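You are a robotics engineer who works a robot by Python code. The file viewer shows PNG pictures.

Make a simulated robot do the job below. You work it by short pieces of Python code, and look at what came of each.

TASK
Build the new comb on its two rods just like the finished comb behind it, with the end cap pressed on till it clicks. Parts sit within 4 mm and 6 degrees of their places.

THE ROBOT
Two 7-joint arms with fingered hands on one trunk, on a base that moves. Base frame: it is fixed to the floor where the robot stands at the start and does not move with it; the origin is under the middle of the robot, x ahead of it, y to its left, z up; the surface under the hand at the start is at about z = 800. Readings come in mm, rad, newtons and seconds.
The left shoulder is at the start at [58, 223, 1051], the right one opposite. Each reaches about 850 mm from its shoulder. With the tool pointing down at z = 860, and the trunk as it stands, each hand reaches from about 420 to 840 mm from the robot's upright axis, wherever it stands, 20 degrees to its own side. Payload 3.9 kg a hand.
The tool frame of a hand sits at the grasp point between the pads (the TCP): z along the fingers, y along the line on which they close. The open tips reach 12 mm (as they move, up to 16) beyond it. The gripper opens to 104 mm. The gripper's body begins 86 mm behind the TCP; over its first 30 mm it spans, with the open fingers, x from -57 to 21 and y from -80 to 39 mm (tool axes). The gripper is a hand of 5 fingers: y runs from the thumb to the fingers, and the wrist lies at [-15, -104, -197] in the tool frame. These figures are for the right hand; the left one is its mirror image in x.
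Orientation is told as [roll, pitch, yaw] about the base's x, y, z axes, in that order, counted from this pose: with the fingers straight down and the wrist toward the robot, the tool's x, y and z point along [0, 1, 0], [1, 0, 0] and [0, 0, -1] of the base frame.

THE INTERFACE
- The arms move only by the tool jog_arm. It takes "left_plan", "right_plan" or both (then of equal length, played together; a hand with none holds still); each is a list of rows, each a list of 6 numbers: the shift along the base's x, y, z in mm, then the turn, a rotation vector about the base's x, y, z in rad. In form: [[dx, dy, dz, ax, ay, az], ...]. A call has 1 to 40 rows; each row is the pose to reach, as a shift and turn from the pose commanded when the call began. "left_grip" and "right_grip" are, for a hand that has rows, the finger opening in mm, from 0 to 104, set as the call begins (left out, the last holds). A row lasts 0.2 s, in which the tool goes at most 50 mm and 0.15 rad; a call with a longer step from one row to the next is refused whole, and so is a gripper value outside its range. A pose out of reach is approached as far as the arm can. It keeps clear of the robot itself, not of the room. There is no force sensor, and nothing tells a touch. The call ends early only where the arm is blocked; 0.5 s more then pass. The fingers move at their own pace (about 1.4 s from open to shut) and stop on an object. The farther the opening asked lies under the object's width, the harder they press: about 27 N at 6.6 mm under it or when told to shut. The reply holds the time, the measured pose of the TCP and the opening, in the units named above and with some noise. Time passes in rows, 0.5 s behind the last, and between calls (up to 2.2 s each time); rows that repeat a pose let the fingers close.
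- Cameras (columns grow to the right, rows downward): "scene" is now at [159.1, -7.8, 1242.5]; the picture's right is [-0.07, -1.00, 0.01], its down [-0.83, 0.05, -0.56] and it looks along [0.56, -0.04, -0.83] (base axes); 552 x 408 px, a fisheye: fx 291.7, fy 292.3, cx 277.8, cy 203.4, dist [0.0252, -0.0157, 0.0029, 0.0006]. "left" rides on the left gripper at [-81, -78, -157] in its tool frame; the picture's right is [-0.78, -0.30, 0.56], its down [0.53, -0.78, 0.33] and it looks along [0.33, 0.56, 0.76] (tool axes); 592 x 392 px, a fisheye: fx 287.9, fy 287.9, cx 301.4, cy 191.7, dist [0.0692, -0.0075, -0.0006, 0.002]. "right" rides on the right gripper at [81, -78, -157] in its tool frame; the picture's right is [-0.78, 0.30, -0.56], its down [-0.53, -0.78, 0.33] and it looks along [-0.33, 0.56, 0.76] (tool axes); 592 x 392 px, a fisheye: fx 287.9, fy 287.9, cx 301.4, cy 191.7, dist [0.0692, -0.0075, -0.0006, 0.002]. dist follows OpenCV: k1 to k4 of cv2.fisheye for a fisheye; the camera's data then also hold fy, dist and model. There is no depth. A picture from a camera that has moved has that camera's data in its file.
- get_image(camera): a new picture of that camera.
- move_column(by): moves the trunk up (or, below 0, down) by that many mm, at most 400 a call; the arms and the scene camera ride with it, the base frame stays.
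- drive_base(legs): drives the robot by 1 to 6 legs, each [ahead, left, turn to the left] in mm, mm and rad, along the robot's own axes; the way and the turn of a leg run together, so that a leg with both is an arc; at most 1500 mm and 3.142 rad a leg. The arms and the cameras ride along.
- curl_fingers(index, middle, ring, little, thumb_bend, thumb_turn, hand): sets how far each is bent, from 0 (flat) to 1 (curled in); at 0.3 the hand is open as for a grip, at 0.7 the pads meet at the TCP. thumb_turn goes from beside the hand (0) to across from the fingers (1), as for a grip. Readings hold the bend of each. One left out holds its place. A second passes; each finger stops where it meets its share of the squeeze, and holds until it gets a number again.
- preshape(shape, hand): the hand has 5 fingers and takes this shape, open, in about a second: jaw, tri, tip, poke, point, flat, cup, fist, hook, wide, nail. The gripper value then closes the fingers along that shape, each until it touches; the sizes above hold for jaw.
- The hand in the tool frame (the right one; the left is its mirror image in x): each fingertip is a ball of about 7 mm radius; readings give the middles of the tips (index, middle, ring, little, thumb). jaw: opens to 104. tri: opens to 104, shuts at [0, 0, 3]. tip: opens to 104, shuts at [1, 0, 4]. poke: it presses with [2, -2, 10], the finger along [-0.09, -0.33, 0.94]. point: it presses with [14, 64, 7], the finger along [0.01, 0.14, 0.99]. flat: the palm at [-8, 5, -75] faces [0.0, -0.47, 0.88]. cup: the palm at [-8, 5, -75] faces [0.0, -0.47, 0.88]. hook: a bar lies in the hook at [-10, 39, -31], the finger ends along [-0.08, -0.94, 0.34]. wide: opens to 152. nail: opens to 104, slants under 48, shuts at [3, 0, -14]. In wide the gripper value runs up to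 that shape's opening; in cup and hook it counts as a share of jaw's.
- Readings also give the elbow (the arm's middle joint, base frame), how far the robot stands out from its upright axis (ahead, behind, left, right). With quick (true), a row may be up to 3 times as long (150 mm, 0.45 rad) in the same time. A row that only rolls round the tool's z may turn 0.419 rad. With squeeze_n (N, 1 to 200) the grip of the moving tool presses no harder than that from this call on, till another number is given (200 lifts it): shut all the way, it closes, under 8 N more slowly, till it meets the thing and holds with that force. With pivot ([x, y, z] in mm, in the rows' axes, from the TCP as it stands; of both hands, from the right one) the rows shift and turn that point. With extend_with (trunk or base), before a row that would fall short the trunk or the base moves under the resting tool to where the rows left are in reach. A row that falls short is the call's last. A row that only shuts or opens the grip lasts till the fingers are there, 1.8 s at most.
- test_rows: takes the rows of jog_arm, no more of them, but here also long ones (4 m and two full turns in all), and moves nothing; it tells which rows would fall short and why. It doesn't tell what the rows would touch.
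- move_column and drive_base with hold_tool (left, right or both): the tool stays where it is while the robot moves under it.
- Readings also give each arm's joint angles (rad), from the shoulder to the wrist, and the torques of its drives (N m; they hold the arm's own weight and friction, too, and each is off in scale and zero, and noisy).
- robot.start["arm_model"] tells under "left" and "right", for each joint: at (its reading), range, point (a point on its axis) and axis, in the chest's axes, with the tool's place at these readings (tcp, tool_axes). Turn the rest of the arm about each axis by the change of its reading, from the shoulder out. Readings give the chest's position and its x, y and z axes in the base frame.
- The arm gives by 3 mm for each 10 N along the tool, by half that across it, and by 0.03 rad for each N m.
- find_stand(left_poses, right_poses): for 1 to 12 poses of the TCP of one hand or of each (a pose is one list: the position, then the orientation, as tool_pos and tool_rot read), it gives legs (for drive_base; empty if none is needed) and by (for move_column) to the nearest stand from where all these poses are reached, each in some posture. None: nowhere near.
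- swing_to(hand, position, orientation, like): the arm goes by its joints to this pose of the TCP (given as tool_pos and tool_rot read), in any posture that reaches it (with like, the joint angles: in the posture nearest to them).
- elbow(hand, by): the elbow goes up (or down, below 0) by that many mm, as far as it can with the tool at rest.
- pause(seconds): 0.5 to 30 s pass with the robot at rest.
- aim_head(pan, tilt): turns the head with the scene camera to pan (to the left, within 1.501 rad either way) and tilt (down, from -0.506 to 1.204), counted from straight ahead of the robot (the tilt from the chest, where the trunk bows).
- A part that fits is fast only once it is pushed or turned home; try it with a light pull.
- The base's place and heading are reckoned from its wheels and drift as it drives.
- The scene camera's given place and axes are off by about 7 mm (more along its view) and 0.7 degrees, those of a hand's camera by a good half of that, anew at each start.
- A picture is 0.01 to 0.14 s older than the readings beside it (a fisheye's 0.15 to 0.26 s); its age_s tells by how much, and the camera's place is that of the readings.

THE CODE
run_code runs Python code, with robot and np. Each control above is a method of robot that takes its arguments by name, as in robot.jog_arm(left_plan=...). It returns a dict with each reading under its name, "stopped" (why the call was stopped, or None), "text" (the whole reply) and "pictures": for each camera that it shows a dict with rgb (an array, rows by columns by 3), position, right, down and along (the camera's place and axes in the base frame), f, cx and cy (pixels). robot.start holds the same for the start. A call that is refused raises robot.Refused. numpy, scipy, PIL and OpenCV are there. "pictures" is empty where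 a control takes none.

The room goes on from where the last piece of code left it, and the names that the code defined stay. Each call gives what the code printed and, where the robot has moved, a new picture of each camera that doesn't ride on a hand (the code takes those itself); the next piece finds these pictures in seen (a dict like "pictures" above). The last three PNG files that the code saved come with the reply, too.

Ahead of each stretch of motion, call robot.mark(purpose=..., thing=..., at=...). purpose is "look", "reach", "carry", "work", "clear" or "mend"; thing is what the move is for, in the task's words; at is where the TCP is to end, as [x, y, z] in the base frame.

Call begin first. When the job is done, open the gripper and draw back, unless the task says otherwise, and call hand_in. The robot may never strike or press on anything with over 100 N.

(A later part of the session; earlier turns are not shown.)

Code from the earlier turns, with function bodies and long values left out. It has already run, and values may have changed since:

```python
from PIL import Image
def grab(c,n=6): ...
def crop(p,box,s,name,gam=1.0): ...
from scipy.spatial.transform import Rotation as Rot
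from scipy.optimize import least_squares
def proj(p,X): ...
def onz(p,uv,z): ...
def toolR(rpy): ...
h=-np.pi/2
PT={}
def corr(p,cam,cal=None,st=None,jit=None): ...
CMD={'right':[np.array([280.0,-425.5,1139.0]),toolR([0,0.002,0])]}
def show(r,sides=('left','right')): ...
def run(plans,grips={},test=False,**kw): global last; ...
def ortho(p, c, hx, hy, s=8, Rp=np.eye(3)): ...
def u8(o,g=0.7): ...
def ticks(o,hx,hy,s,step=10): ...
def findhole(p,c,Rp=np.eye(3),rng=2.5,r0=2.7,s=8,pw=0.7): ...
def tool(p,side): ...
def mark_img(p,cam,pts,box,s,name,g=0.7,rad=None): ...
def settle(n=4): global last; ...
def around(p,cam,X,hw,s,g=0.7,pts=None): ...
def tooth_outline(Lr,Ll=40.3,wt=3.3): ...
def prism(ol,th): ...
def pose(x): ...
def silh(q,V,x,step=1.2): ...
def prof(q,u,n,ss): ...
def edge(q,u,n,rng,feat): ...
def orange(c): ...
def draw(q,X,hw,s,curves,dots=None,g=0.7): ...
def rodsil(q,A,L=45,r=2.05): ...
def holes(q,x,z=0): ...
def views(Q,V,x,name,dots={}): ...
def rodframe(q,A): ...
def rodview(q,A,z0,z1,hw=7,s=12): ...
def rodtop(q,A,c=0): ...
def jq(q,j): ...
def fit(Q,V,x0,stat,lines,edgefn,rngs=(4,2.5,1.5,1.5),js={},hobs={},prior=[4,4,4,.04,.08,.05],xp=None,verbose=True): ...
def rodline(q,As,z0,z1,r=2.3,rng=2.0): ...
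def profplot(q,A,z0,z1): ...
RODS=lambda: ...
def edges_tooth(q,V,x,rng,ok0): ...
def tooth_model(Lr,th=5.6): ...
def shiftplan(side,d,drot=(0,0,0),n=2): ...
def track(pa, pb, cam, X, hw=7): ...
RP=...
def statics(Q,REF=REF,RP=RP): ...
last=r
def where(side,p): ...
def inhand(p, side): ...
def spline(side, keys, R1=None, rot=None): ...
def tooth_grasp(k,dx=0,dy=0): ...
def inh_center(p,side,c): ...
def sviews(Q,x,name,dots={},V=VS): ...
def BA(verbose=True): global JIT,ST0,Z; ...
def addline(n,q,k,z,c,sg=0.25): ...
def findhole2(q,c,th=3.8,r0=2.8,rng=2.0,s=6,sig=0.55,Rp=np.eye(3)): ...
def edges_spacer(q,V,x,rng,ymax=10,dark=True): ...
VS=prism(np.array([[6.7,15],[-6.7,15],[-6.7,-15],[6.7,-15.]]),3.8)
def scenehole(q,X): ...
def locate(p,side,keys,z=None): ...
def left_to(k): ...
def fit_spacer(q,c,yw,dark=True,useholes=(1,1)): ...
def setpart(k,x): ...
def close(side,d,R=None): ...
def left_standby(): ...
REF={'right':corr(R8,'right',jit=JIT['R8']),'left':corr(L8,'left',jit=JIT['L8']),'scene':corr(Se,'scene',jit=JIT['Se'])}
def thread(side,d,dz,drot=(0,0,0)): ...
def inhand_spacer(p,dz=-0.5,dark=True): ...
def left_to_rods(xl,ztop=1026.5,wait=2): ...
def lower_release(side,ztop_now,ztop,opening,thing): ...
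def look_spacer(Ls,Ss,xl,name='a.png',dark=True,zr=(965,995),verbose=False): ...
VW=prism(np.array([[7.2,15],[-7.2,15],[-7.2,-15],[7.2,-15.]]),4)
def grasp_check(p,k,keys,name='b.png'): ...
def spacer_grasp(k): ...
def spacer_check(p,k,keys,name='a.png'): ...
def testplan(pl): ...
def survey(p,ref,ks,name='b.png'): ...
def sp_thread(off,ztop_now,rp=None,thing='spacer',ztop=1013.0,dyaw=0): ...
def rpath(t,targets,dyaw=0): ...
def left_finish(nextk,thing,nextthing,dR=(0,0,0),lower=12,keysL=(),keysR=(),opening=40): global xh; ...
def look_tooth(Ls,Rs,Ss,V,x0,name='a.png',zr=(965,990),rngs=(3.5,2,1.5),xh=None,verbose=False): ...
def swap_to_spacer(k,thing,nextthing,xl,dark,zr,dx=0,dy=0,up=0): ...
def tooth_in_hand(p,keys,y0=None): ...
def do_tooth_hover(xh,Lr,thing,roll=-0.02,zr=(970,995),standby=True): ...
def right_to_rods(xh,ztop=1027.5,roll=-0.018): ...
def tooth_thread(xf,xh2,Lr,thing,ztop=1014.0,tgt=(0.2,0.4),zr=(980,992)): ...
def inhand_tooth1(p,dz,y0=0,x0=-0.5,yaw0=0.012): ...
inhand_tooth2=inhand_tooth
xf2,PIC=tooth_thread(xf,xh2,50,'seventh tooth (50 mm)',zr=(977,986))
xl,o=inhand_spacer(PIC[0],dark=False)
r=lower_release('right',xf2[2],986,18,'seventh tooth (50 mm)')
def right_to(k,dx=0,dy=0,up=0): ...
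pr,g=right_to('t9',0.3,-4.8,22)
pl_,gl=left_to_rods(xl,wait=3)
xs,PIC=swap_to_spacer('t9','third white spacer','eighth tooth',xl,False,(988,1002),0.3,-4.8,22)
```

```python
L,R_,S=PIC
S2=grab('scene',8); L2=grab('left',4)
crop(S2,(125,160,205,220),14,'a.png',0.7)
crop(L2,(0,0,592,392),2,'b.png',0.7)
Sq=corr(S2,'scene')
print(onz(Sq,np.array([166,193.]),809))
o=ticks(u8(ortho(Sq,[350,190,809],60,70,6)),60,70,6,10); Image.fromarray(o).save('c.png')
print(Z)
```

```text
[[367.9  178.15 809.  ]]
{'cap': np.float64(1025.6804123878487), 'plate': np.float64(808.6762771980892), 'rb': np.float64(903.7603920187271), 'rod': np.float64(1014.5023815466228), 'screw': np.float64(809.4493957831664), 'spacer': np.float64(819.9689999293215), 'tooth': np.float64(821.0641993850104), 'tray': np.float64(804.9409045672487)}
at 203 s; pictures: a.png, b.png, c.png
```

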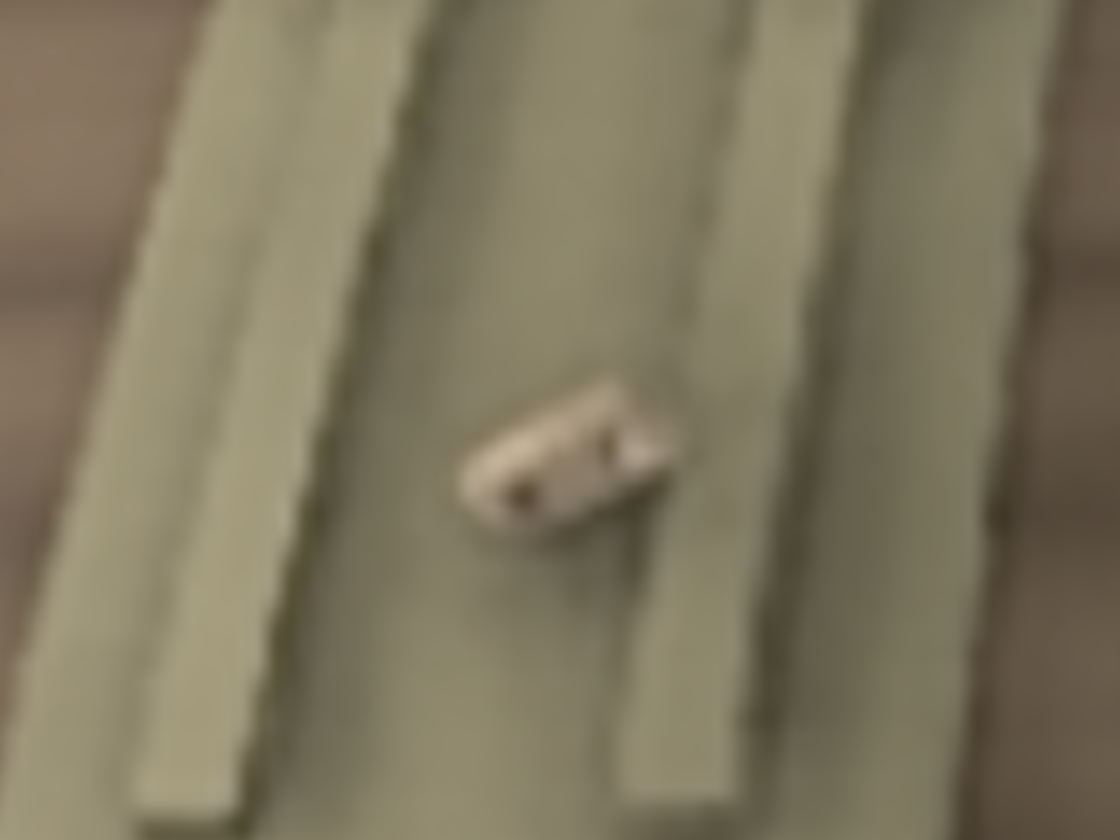

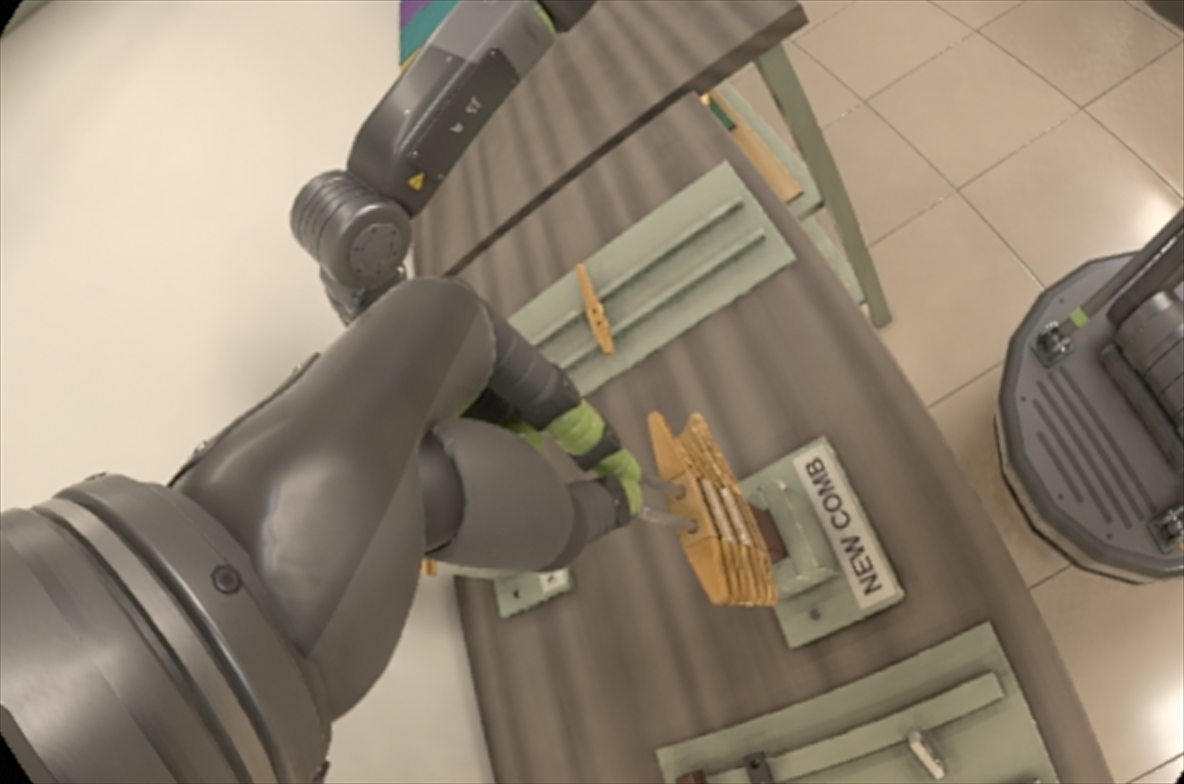

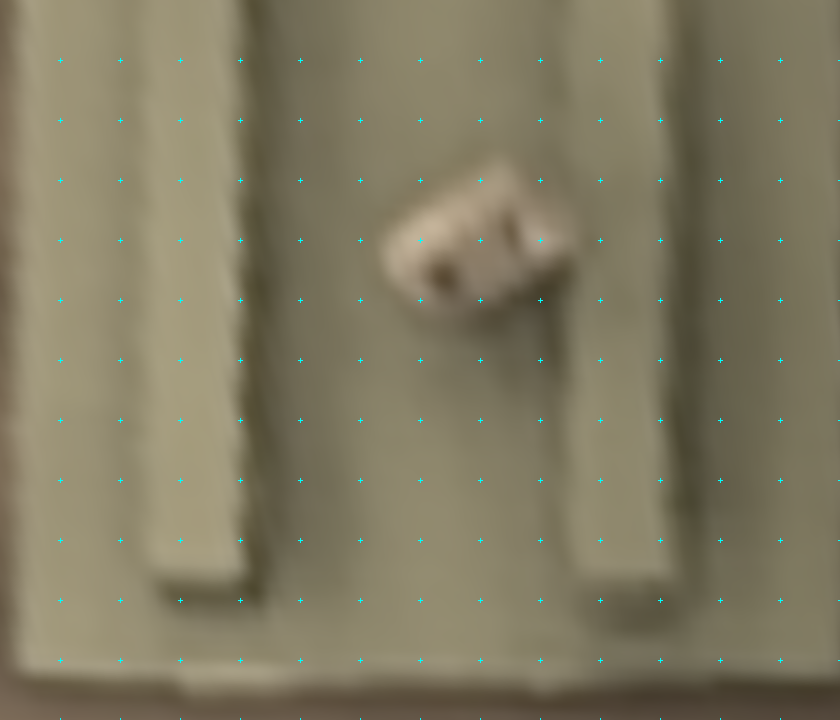

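```python
L2=grab('left',10)
crop(L2,(435,352,495,392),18,'a.png',0.8)
Lq=corr(L2,'left')
print(proj(Lq,[[368,178,805],[368,178,819]]), Lq['position'], Sq['position'])
print(VS[:len(VS)//2].round(1)); print(VW.round(1))
print(last['left_fingertips'])
```

```text
[[459.56 376.57]
 [458.62 379.37]] [ 307.62  103.61 1188.46] [  41.71  -10.74 1244.39]
[[  6.7  15.    0. ]
 [ -6.7  15.    0. ]
 [ -6.7 -15.    0. ]
 [  6.7 -15.    0. ]]
[[  7.2  15.    0. ]
 [ -7.2  15.    0. ]
 [ -7.2 -15.    0. ]
 [  7.2 -15.    0. ]
 [  7.2  15.   -4. ]
 [ -7.2  15.   -4. ]
 [ -7.2 -15.   -4. ]
 [  7.2 -15.   -4. ]]
[[-2.1, 4.8, 4.0], [9.6, -2.7, -59.5], [24.9, -3.6, -65.9], [37.8, -5.3, -71.1], [1.5, -4.4, 3.6]]
at 203 s; pictures: a.png
```

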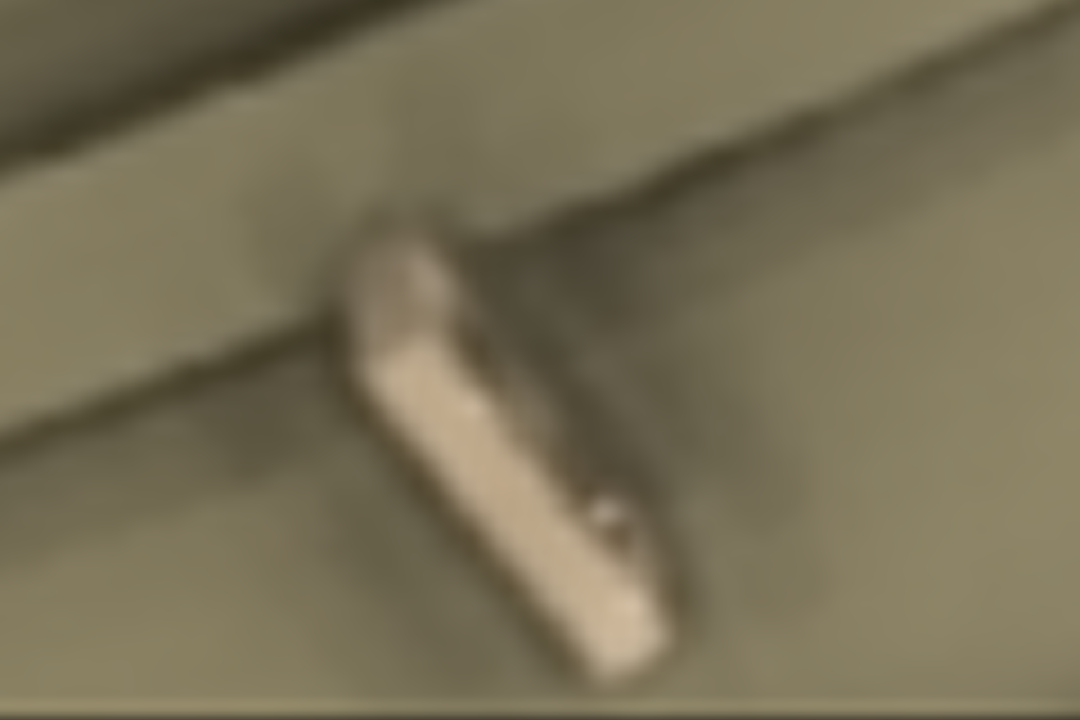

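```python
def px(o,s,uv): return np.array(o)+(np.array(uv,float)+.5)/s-.5
# box frame: x = width(14), y = length(30), z = thickness (top face at 0, down to -5)
def standing(v):
    # centre v[:3], yaw v[3], tilt v[4] (right end up), lean v[5]; box x up, box z toward the robot (-x)
    B=np.array([[0,0,-1],[0,1,0],[1,0,0.]])
    return Rot.from_euler('yxz',[v[5],-v[4],v[3]]).as_matrix()@B
def cor(v,a,b,c): return v[:3]+standing(v)@[7*a,15*b,2.5*c]
obs=[(Lq,px((435,352),18,(362,365)),(1,-1,-1)),(Lq,px((435,352),18,(440,330)),(1,-1,1)),(Lq,px((435,352),18,(603,688)),(1,1,-1)),(Lq,px((435,352),18,(674,642)),(1,1,1)),(Lq,px((435,352),18,(425,228)),(-1,-1,1)),(Lq,px((435,352),18,(350,255)),(-1,-1,-1)),
     (Sq,px((125,160),14,(612,374)),(1,-1,-1)),(Sq,px((125,160),14,(455,474)),(1,1,-1)),(Sq,px((125,160),14,(678,468)),(-1,-1,1))]
def f(v):
    r=[proj(q,cor(v,*c)+(v[6:9] if q is Sq else 0))[0]-u for q,u,c in obs]
    r+=[(proj(Sq,v[:3]+v[6:9]+standing(v)@[0,8,2.5])[0]-px((125,160),14,(520,494)))*2,(proj(Sq,v[:3]+v[6:9]+standing(v)@[0,-8,2.5])[0]-px((125,160),14,(603,447)))*2]
    return np.r_[np.concatenate(r),v[6:9]/2,(cor(v,-1,1,0)[2]-804.94)*2,v[5]/0.05]
s=least_squares(f,[370,178,816,0.2,0.35,0,0,0,0]); vS=s.x; print(vS[:3],np.degrees(vS[3:6]),vS[6:],s.fun.round(2))
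for c in[(1,1,0),(-1,1,0),(1,-1,0),(-1,-1,0)]: print(c,cor(vS,*c))
def boxcurves(q,v,dd=0):
    out=[]
    import itertools
    C=list(itertools.product((1,-1),repeat=3))
    for a in C:
        for b in C:
            if a<b and sum(x!=y for x,y in zip(a,b))==1:
                A,B=cor(v,*a),cor(v,*b); n=max(2,int(np.linalg.norm(A-B)/1.5)); out.append(proj(q,np.linspace(A,B,n)+dd))
    return out
Image.fromarray(np.hstack([draw(Lq,vS[:3],(22,22),16,boxcurves(Lq,vS)),draw(Sq,vS[:3],(22,22),16,boxcurves(Sq,vS,vS[6:]))])).save('a.png')
Image.fromarray(ticks(u8(ortho(Lq,[370,170,815],40,40,10)),40,40,10,10)).save('b.png')
```

```text
[362.53 177.09 817.34] [ 9.18 23.43  0.71] [0.52 0.23 0.38] [ 0.57  0.4   0.08  0.12 -0.03 -0.13 -0.17  0.29 -0.54 -0.62 -0.05  0.05  0.15  0.06 -0.53 -0.76  0.07 -0.9  -0.32  0.43  0.53  0.52  0.26  0.11  0.19  0.03
  0.25]
(1, 1, 0) [359.98 193.43 817.8 ]
(-1, 1, 0) [360.7  187.91 804.95]
(1, -1, 0) [364.37 166.26 829.73]
(-1, -1, 0) [365.08 160.74 816.88]
at 203 s; pictures: a.png, b.png
```

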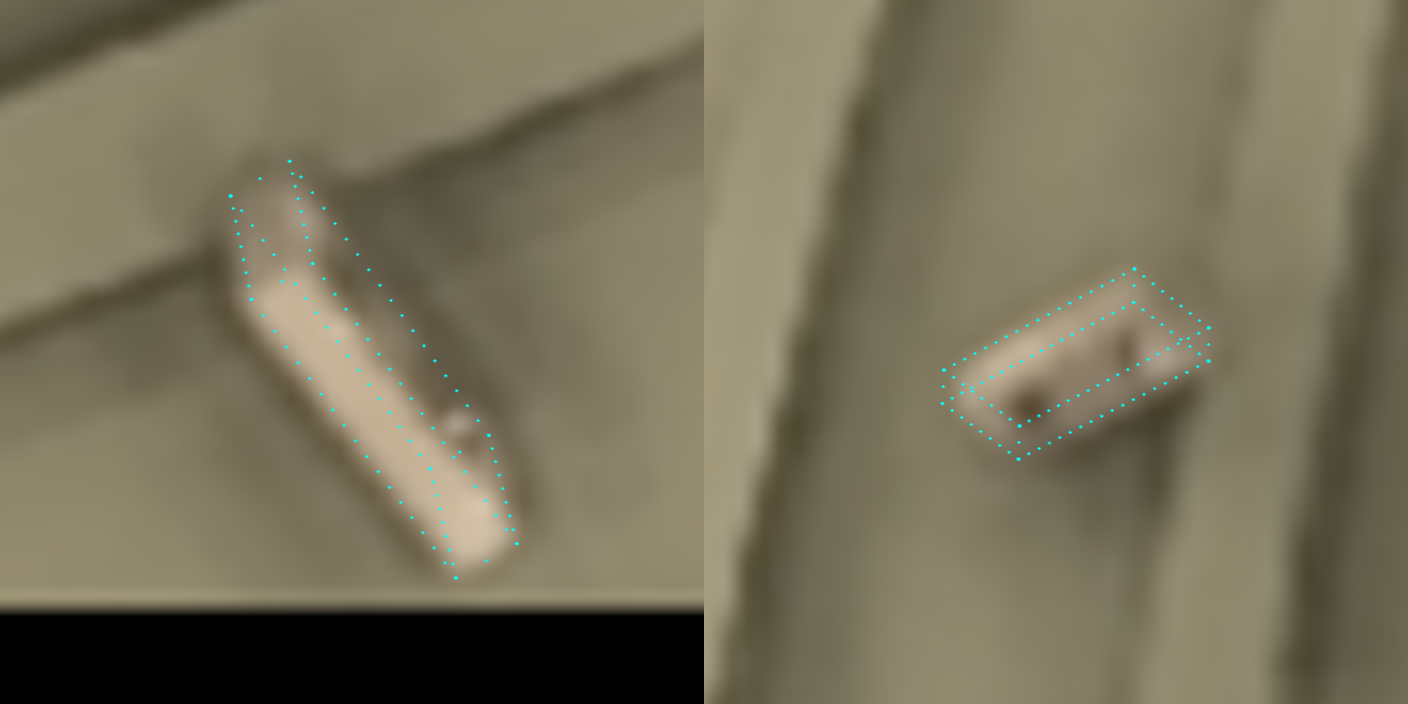

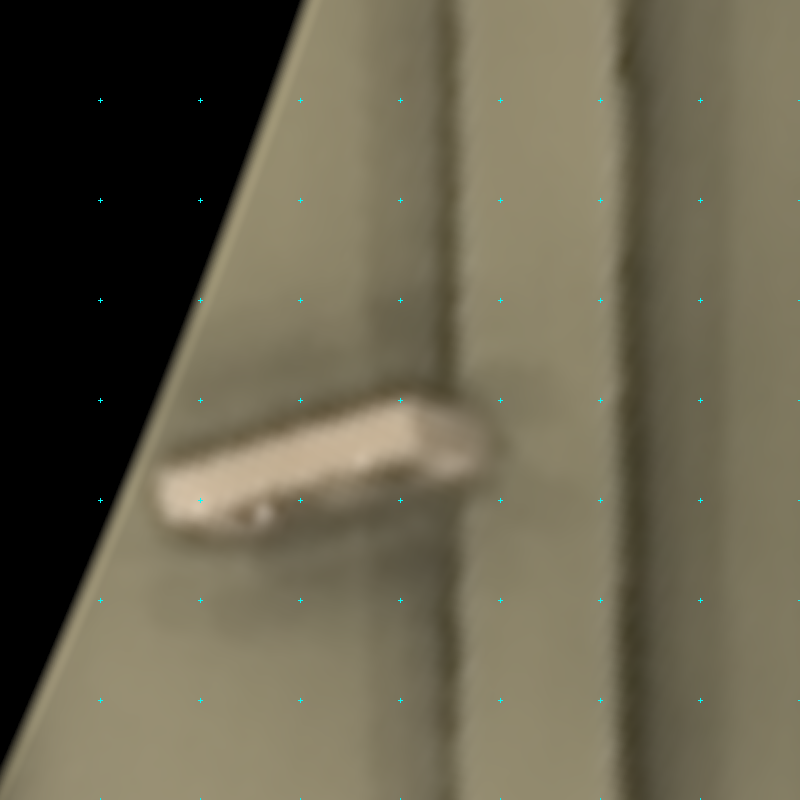

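```python
R2=grab('right',6); Rq=corr(R2,'right')
mark_img(Rq,'right',list(PT.values()),(100,150,420,392),4,'a.png')
for k in['t9a','t9b','t7a','t7b']: print(k,proj(Rq,PT[k]),findhole(Rq,PT[k],rng=4.5))
print(tool(R2,'right')[0], last['chest_pos'] if 'chest_pos' in last else [k for k in last if 'chest' in k])
print(statics({'scene':corr(S2,'scene')},REF,RP)['scene'][:3],[proj(corr(S2,'scene'),X) for X in RP['scene'][:3]])
```

```text
t9a [[266.5 242. ]] (array([ 642.97, -220.08,  821.06]), np.float64(0.5379855381768562))
t9b [[284.82 252.49]] (array([ 643.66, -236.01,  821.06]), np.float64(0.40034407773758646))
t7a [[227.9 345.6]] (array([ 572.8 , -220.21,  821.06]), np.float64(0.5034447362093442))
t7b [[250.71 353.78]] (array([ 573.  , -236.25,  821.06]), np.float64(0.5086968915277394))
[ 642.21 -231.5   844.16] ['chest position', 'chest axes']
[(array([394.68,  70.47, 809.82]), array([221.23, 178.97]), 0.3), (array([394.36, -21.6 , 809.82]), array([269.15, 177.27]), 0.3), (array([349.,  55., 809.]), array([228.24, 198.77]), 0.3)] [array([[221.26, 179.24]]), array([[268.98, 177.57]]), array([[228.21, 198.65]])]
at 203 s; pictures: a.png
```

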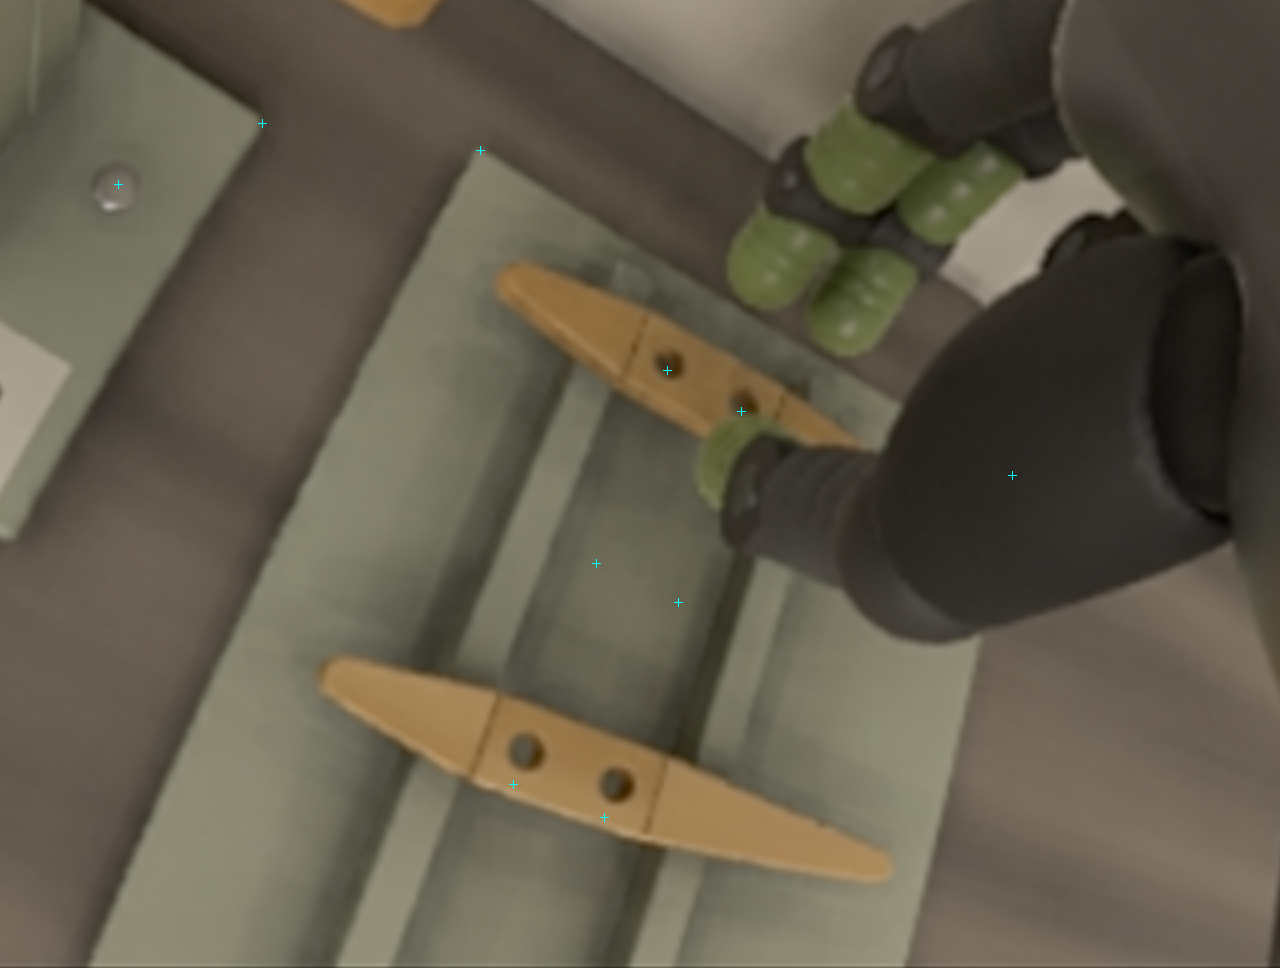

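```python
PT['t7a']=np.array([572.3,-220.2,Z['tooth']]); PT['t7b']=np.array([572.5,-236.2,Z['tooth']])
Rnom=toolR([0,0,h]); mt=np.array([-0.5,0,3.6]); OT=np.array([-0.4,-0.2,-0.7])
def pickpose(v,tilt=18,lean=15,s=3.25):
    R=Rot.from_euler('yxz',[np.radians(lean),-np.radians(tilt),v[3]]).as_matrix()@Rnom
    w=standing(v)[:,0]; return v[:3]+s*w-R@mt-OT,R,w
gp,Rp,w=pickpose(vS); print(gp,w,Rp.round(2))
p=CMD['left'][0]; pre=gp+24*w
pl_=spline('left',[(1,p+[0,2,12]),(2,p+[-1,22,20]),(5,[376,130,1015]),(8,pre+[0,4,62]),(10,pre+12*w),(12,pre)],Rp,(2,10))
run({'left':pl_},test=True)
for q,_ in pl_: print(q.round(0))
Rpl=Rot.from_euler('y',np.radians(-32)).as_matrix()@Rnom
run({'left':[(gp,Rp),(np.array([362,156,835.]),Rpl),(np.array([362,156,825.]),Rpl),(np.array([362,156,821.]),Rnom)]},test=True)
```

```text
[364.   179.81 824.21] [-0.05  0.39  0.92] [[ 0.97  0.15 -0.21]
 [ 0.08 -0.94 -0.34]
 [-0.25  0.31 -0.92]]
every row is in reach
left fingertips at the last pose, as now bent (base frame): [[361.0, 183.0, 845.0], [384.0, 212.0, 898.0], [400.0, 217.0, 899.0], [413.0, 221.0, 901.0], [363.0, 192.0, 842.0]]
[ 391.   28. 1039.]
[ 390.   48. 1047.]
[ 386.   74. 1043.]
[ 381.  103. 1031.]
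[ 376.  130. 1015.]
[371. 157. 986.]
[365. 182. 945.]
[363. 193. 908.]
[362. 194. 878.]
[362. 194. 857.]
[362. 192. 849.]
[363. 189. 846.]
every row is in reach
left fingertips at the last pose, as now bent (base frame): [[360.0, 151.0, 817.0], [371.0, 158.0, 880.0], [387.0, 160.0, 887.0], [399.0, 161.0, 892.0], [363.0, 160.0, 818.0]]
at 203 s; pictures: scene
```

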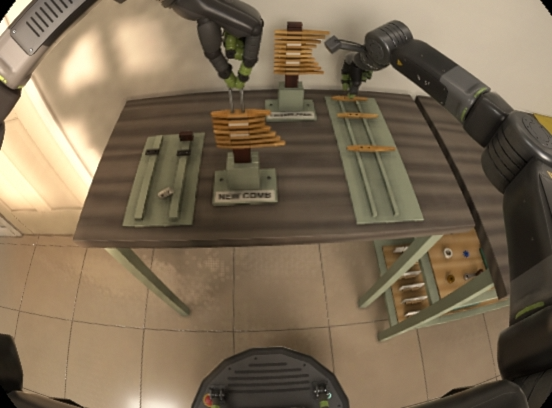

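```python
robot.mark(purpose='mend',thing='third white spacer (fallen on its edge)',at=[float(v) for v in pre])
r=run({'left':pl_},{'left':38}); L,R,S=settle(); show(last,['left']); where('left',L)
L=grab('left',8); Lq=corr(L,'left')
def tipsW(p,side,q=None):
    t,Rt=tool(p,side); return t+np.array(last[side+'_fingertips'])@Rt.T
tp=tipsW(L,'left'); print(tp[[0,4]])
Image.fromarray(draw(Lq,vS[:3]+10*w,(60,50),9,boxcurves(Lq,vS),proj(Lq,tp[[0,4]]),0.7)).save('a.png')
Sq=corr(S,'scene'); Image.fromarray(draw(Sq,vS[:3]+10*w,(40,35),12,boxcurves(Sq,vS,vS[6:]),proj(Sq,tp[[0,4]]),0.7)).save('b.png')
```

```text
t 206.0 stopped None
left [363.1, 189.1, 846.4] [-0.263, -0.311, -1.412] gap 35.8 tips [[-0.6, 26.2, 4.0], [9.0, -4.3, -46.9]] [0.0, -27.2, 3.8] q [1.346, 1.0, -1.19, 1.571, 2.292, -1.236, -0.984]
left cmd [362.77 189.28 846.23] cam-cmd [-0.67 -0.44 -0.14]
[[364.64 162.84 850.58]
 [357.19 213.14 834.27]]
at 206 s; pictures: scene, a.png, b.png
```

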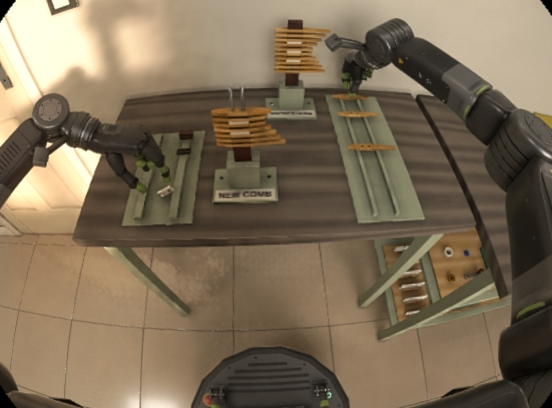

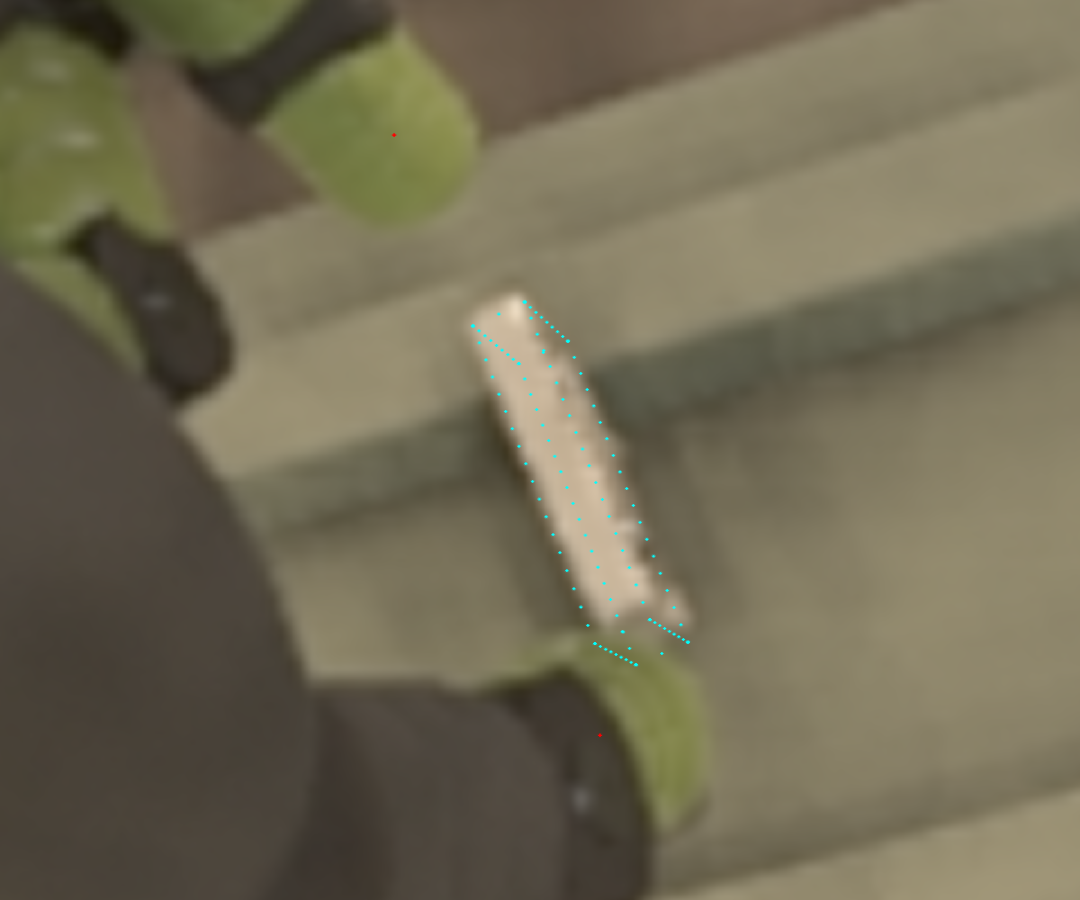

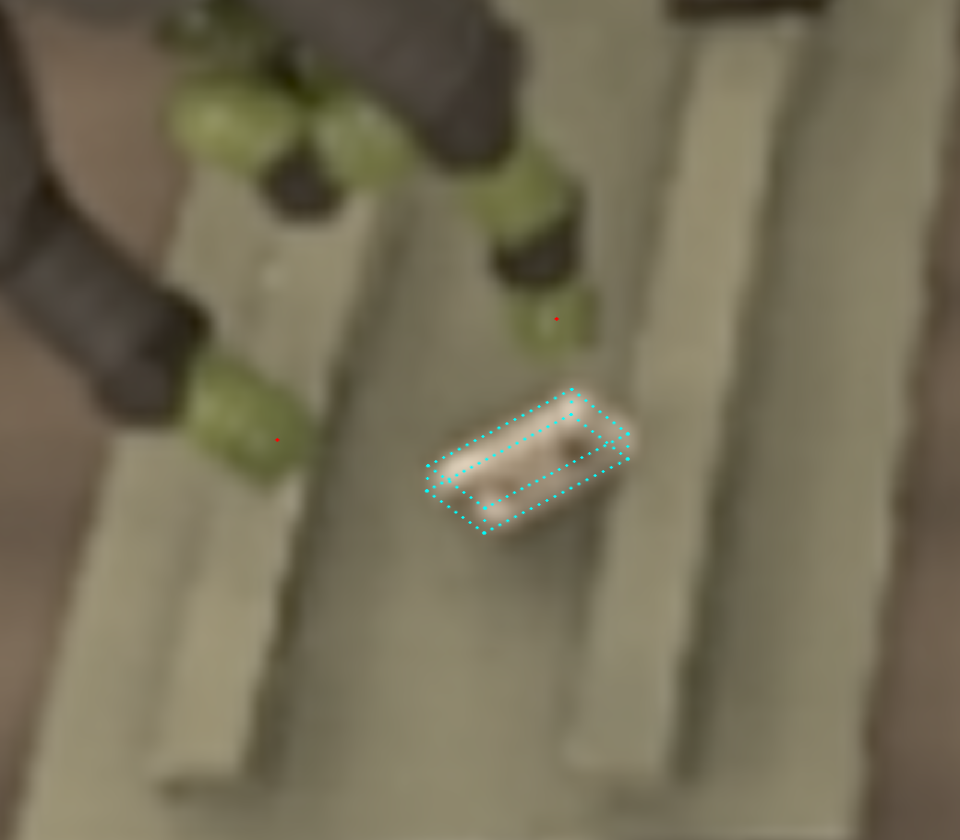

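```python
vS2=vS.copy(); vS2[:3]+=[-0.1,-0.9,0.1]
g2=gp+[0,-0.9,-0.1]
robot.mark(purpose='mend',thing='third white spacer (fallen on its edge)',at=[float(v) for v in g2])
r=run({'left':[(g2+w*d,Rp) for d in(19,11,4,0)]}); L,R,S=settle(); show(last,['left']); where('left',L)
Lq=corr(L,'left'); tp=tipsW(L,'left'); print(tp[[0,4]]); print(((tp[[0,4]]-vS2[:3])@standing(vS2)))
Sq=corr(S,'scene')
Image.fromarray(np.hstack([draw(Lq,vS[:3],(50,50),8,boxcurves(Lq,vS2),proj(Lq,tp[[0,4]]),0.7),draw(Sq,vS[:3],(25,25),16,boxcurves(Sq,vS,vS[6:]),proj(Sq,tp[[0,4]]),0.7)])).save('a.png')
```

```text
t 207.8 stopped None
left [364.3, 178.9, 826.2] [-0.263, -0.31, -1.412] gap 36.1 tips [[-0.6, 26.2, 4.0], [9.0, -4.3, -46.9]] [0.0, -27.2, 3.8] q [1.33, 0.976, -1.23, 1.562, 2.285, -1.19, -1.014]
left cmd [364.   178.91 824.11] cam-cmd [-0.05 -1.    0.74]
[[366.45 151.91 829.33]
 [359.06 202.23 813.03]]
[[  1.12 -27.3   -0.09]
 [  6.4   25.83  -0.75]]
at 208 s; pictures: scene, a.png
```

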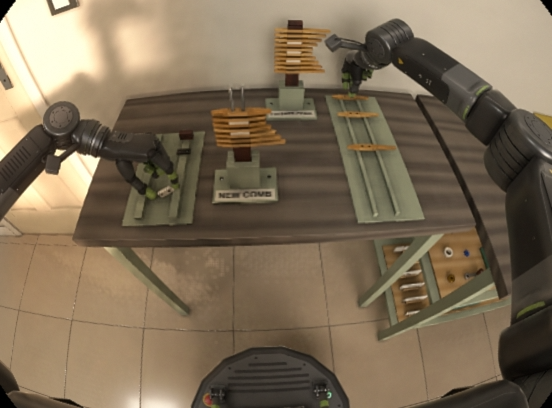

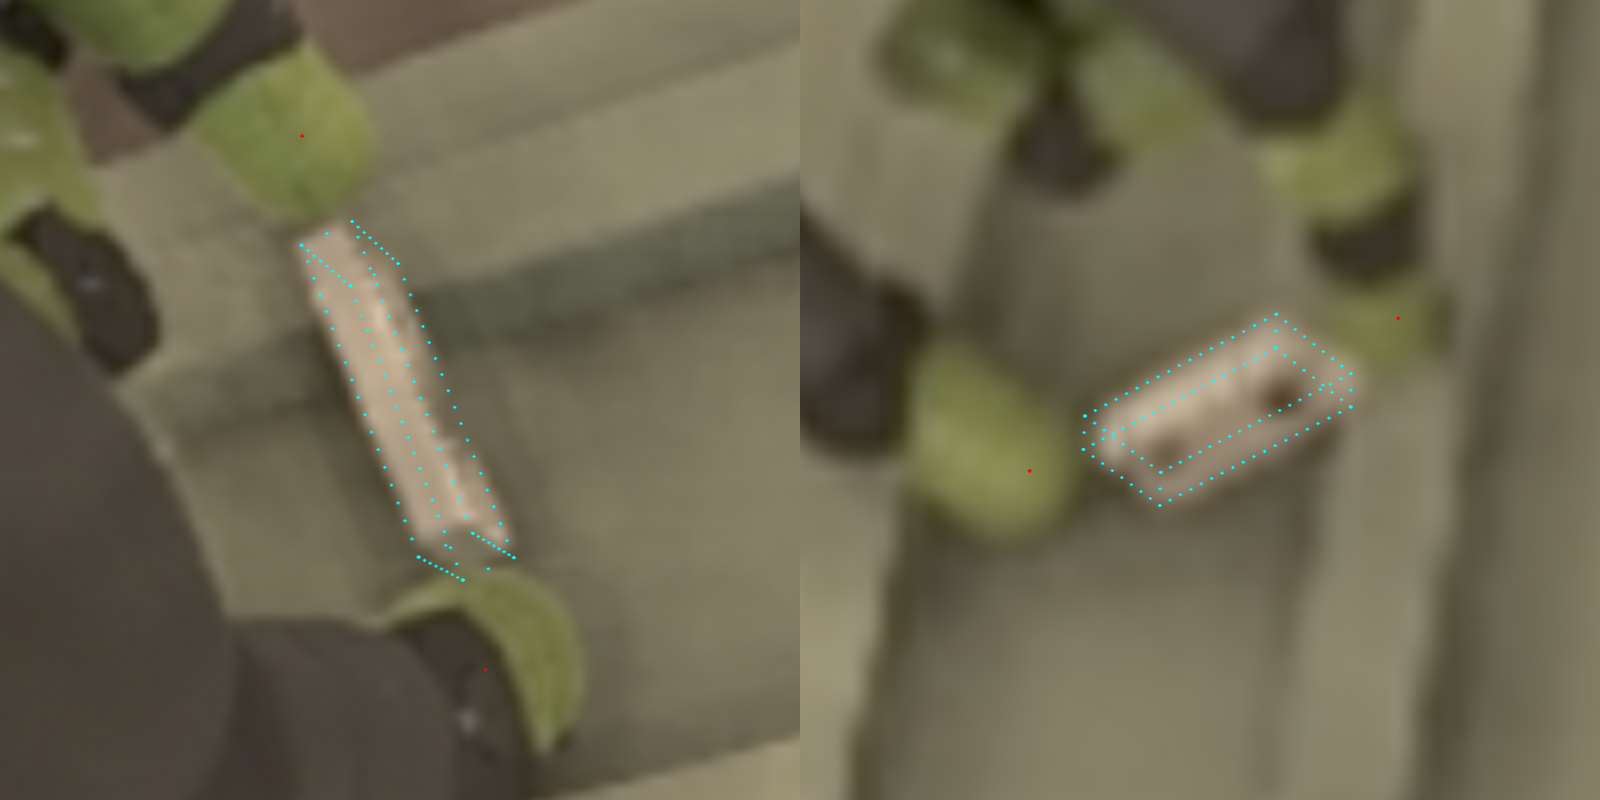

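```python
r=run({'left':[(g2-0.4*w,Rp)]*3},{'left':0},squeeze_n=9); L,R,S=settle(); show(last,['left']); where('left',L)
Lq=corr(L,'left'); tp=tipsW(L,'left'); print(tp[[0,4]]); print(((tp[[0,4]]-vS2[:3])@standing(vS2)))
Sq=corr(S,'scene')
Image.fromarray(np.hstack([draw(Lq,vS[:3],(50,50),8,boxcurves(Lq,vS2),proj(Lq,tp[[0,4]]),0.7),draw(Sq,vS[:3],(25,25),16,boxcurves(Sq,vS,vS[6:]),proj(Sq,tp[[0,4]]),0.7)])).save('a.png')
```

```text
t 209.9 stopped None
left [363.6, 178.2, 824.3] [-0.263, -0.311, -1.412] gap 24.5 tips [[-1.4, 19.1, 4.2], [8.7, -3.5, -58.0]] [0.1, -21.9, 3.0] q [1.326, 0.976, -1.23, 1.562, 2.285, -1.189, -1.016]
left cmd [364.02 178.76 823.74] cam-cmd [-0.55 -0.98  0.44]
[[364.11 158.32 826.51]
 [359.64 197.36 814.68]]
[[  1.19 -20.04   1.21]
 [  5.96  20.69  -0.55]]
at 210 s; pictures: scene, a.png
```

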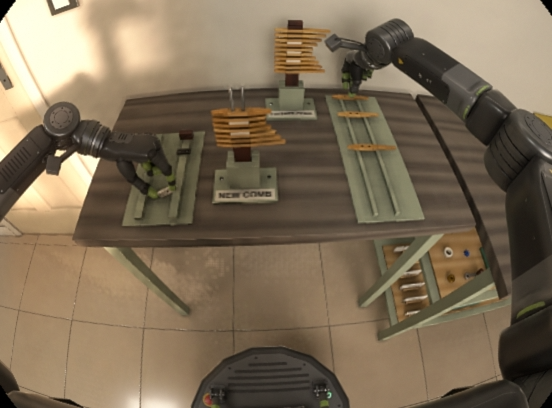

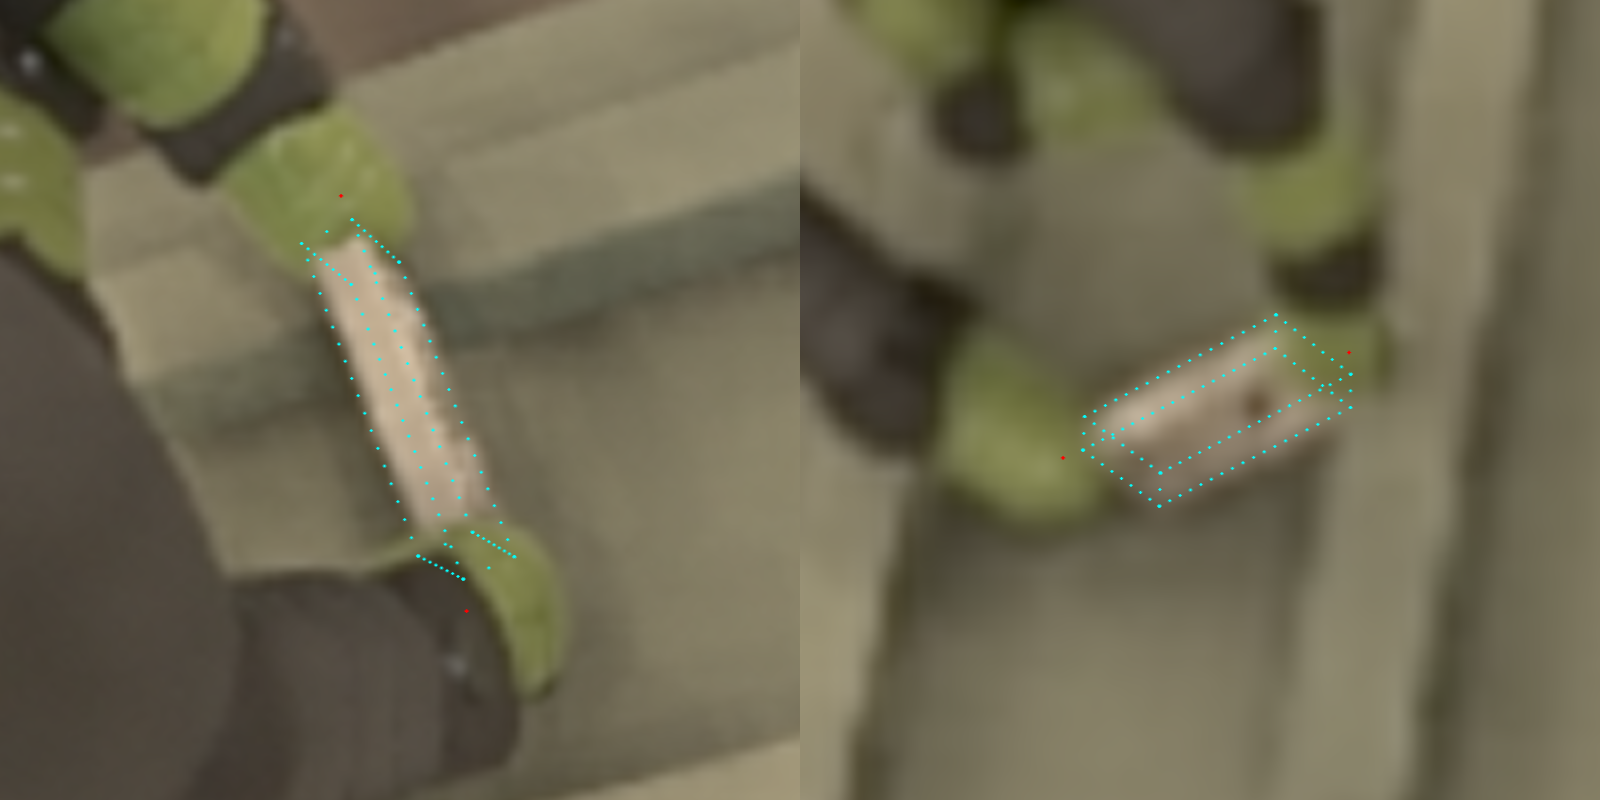

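```python
p0,Ra=CMD['left']; c0=vS2[:3].copy(); Rs0=standing(vS2)
vD=np.array([361.,156.2,822.6,0,0,np.radians(-50)]); RsD=standing(vD)
rv=Rot.from_matrix(RsD@Rs0.T).as_rotvec(); print(np.linalg.norm(rv))
from scipy.interpolate import PchipInterpolator as PC
n=10; cs=PC([0,2,5,8,10],[c0,c0+[0,-0.5,9],[361.5,166,833],[361,156.5,828],vD[:3]])(np.arange(1,n+1))
us=np.array([0.0,0.07,0.2,0.35,0.5,0.65,0.8,0.93,1,1])
pl_=[]
for c,u in zip(cs,us):
    D=Rot.from_rotvec(rv*u).as_matrix(); pl_.append((c+D@(p0-c0),D@Ra))
    low=min((c+D@Rs0@[7*a,15*b,2.5*e])[2] for a in(1,-1) for b in(1,-1) for e in(1,-1)); print(pl_[-1][0].round(1),round(low,1))
testplan({'left':pl_})
robot.mark(purpose='mend',thing='third white spacer (lay it flat on its rail)',at=[float(v) for v in pl_[-1][0]])
r=run({'left':pl_}); L,R,S=settle(); show(last,['left']); where('left',L)
Lq=corr(L,'left'); tp=tipsW(L,'left'); Sq=corr(S,'scene')
Image.fromarray(np.hstack([draw(Lq,vD[:3],(50,50),8,boxcurves(Lq,vD),proj(Lq,tp[[0,4]]),0.7),draw(Sq,vD[:3],(25,25),16,boxcurves(Sq,vD,vS[6:]),proj(Sq,tp[[0,4]]),0.7)])).save('a.png')
```

```text
0.951435303150194
[364.  178.6 828.8] 810.1
[363.6 178.1 832.9] 814.2
[362.7 175.7 836.2] 817.6
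[361.5 171.4 838.8] 820.6
[360.3 167.1 839.8] 822.5
[359.2 162.8 838.8] 822.7
[358.2 158.5 836.6] 822.0
[357.4 156.3 834. ] 820.9
[357.1 155.9 831.3] 819.1
[357.1 155.8 828.4] 816.2
t 212.9 stopped None
left [356.8, 155.3, 826.8] [0.622, 0.056, -1.496] gap 23.7 tips [[0.4, 17.9, 3.7], [8.6, -1.6, -58.9]] [-0.9, -21.3, 3.3] q [1.403, 1.117, -1.368, 2.276, 1.061, -0.822, -0.457]
left cmd [357.07 155.79 828.36] cam-cmd [-0.93 -1.92  0.6 ]
at 213 s; pictures: scene, a.png
```

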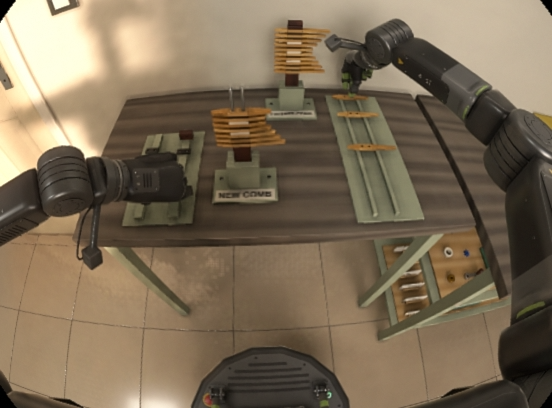

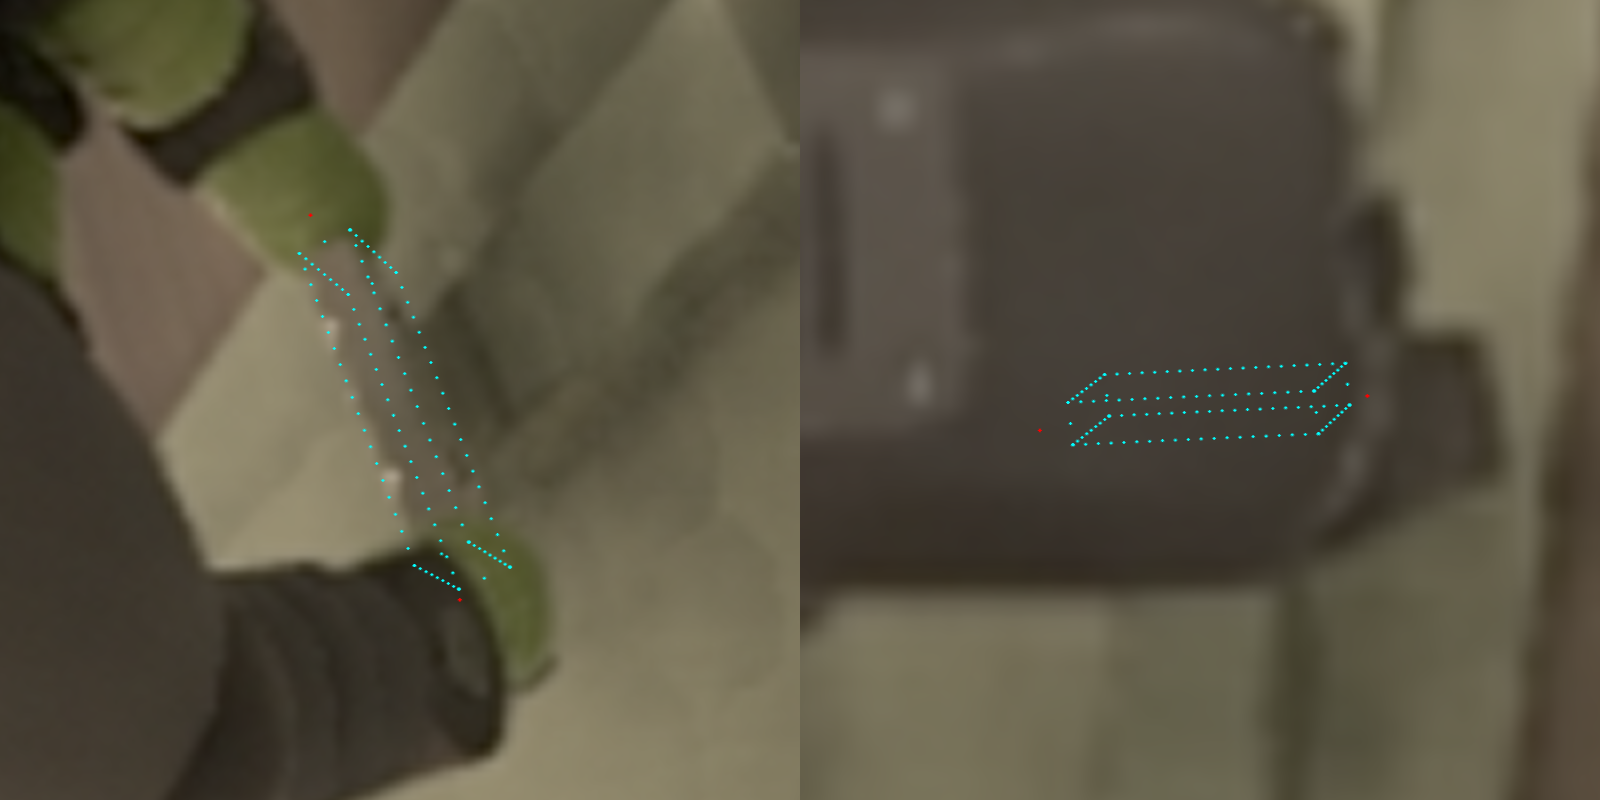

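```python
p0,Ra=CMD['left']; g=np.array([358.8,156.0,821.3])
rv=Rot.from_matrix(Rnom@Ra.T).as_rotvec()
pl_=[(p0,Ra)]*2+[(p0+(g-p0)*v,Rot.from_rotvec(rv*u).as_matrix()@Ra) for u,v in zip([0.12,0.33,0.55,0.76,0.93,1],[0,0.1,0.3,0.6,0.88,1])]
testplan({'left':pl_})
robot.mark(purpose='mend',thing='third white spacer (grip it anew, lying flat)',at=[float(v) for v in g])
r=run({'left':pl_},{'left':42}); L,R,S=settle(); show(last,['left']); where('left',L)
Lq=corr(L,'left'); Sq=corr(S,'scene')
Image.fromarray(np.hstack([ticks(u8(ortho(Lq,[360,155,820],40,40,10)),40,40,10,10),draw(Sq,[358,156,820],(25,25),16,[],None,0.7)])).save('a.png')
```

```text
t 217.1 stopped None
left [359.0, 155.1, 821.5] [0.001, 0.001, -1.573] gap 39.7 tips [[-0.5, 27.8, 4.2], [8.1, -3.5, -48.1]] [0.4, -29.2, 3.9] q [1.496, 0.923, -1.349, 1.785, 1.888, -1.157, -0.817]
left cmd [358.8 156.  821.3] cam-cmd [-0.58 -0.1  -1.11]
at 217 s; pictures: scene, a.png
```

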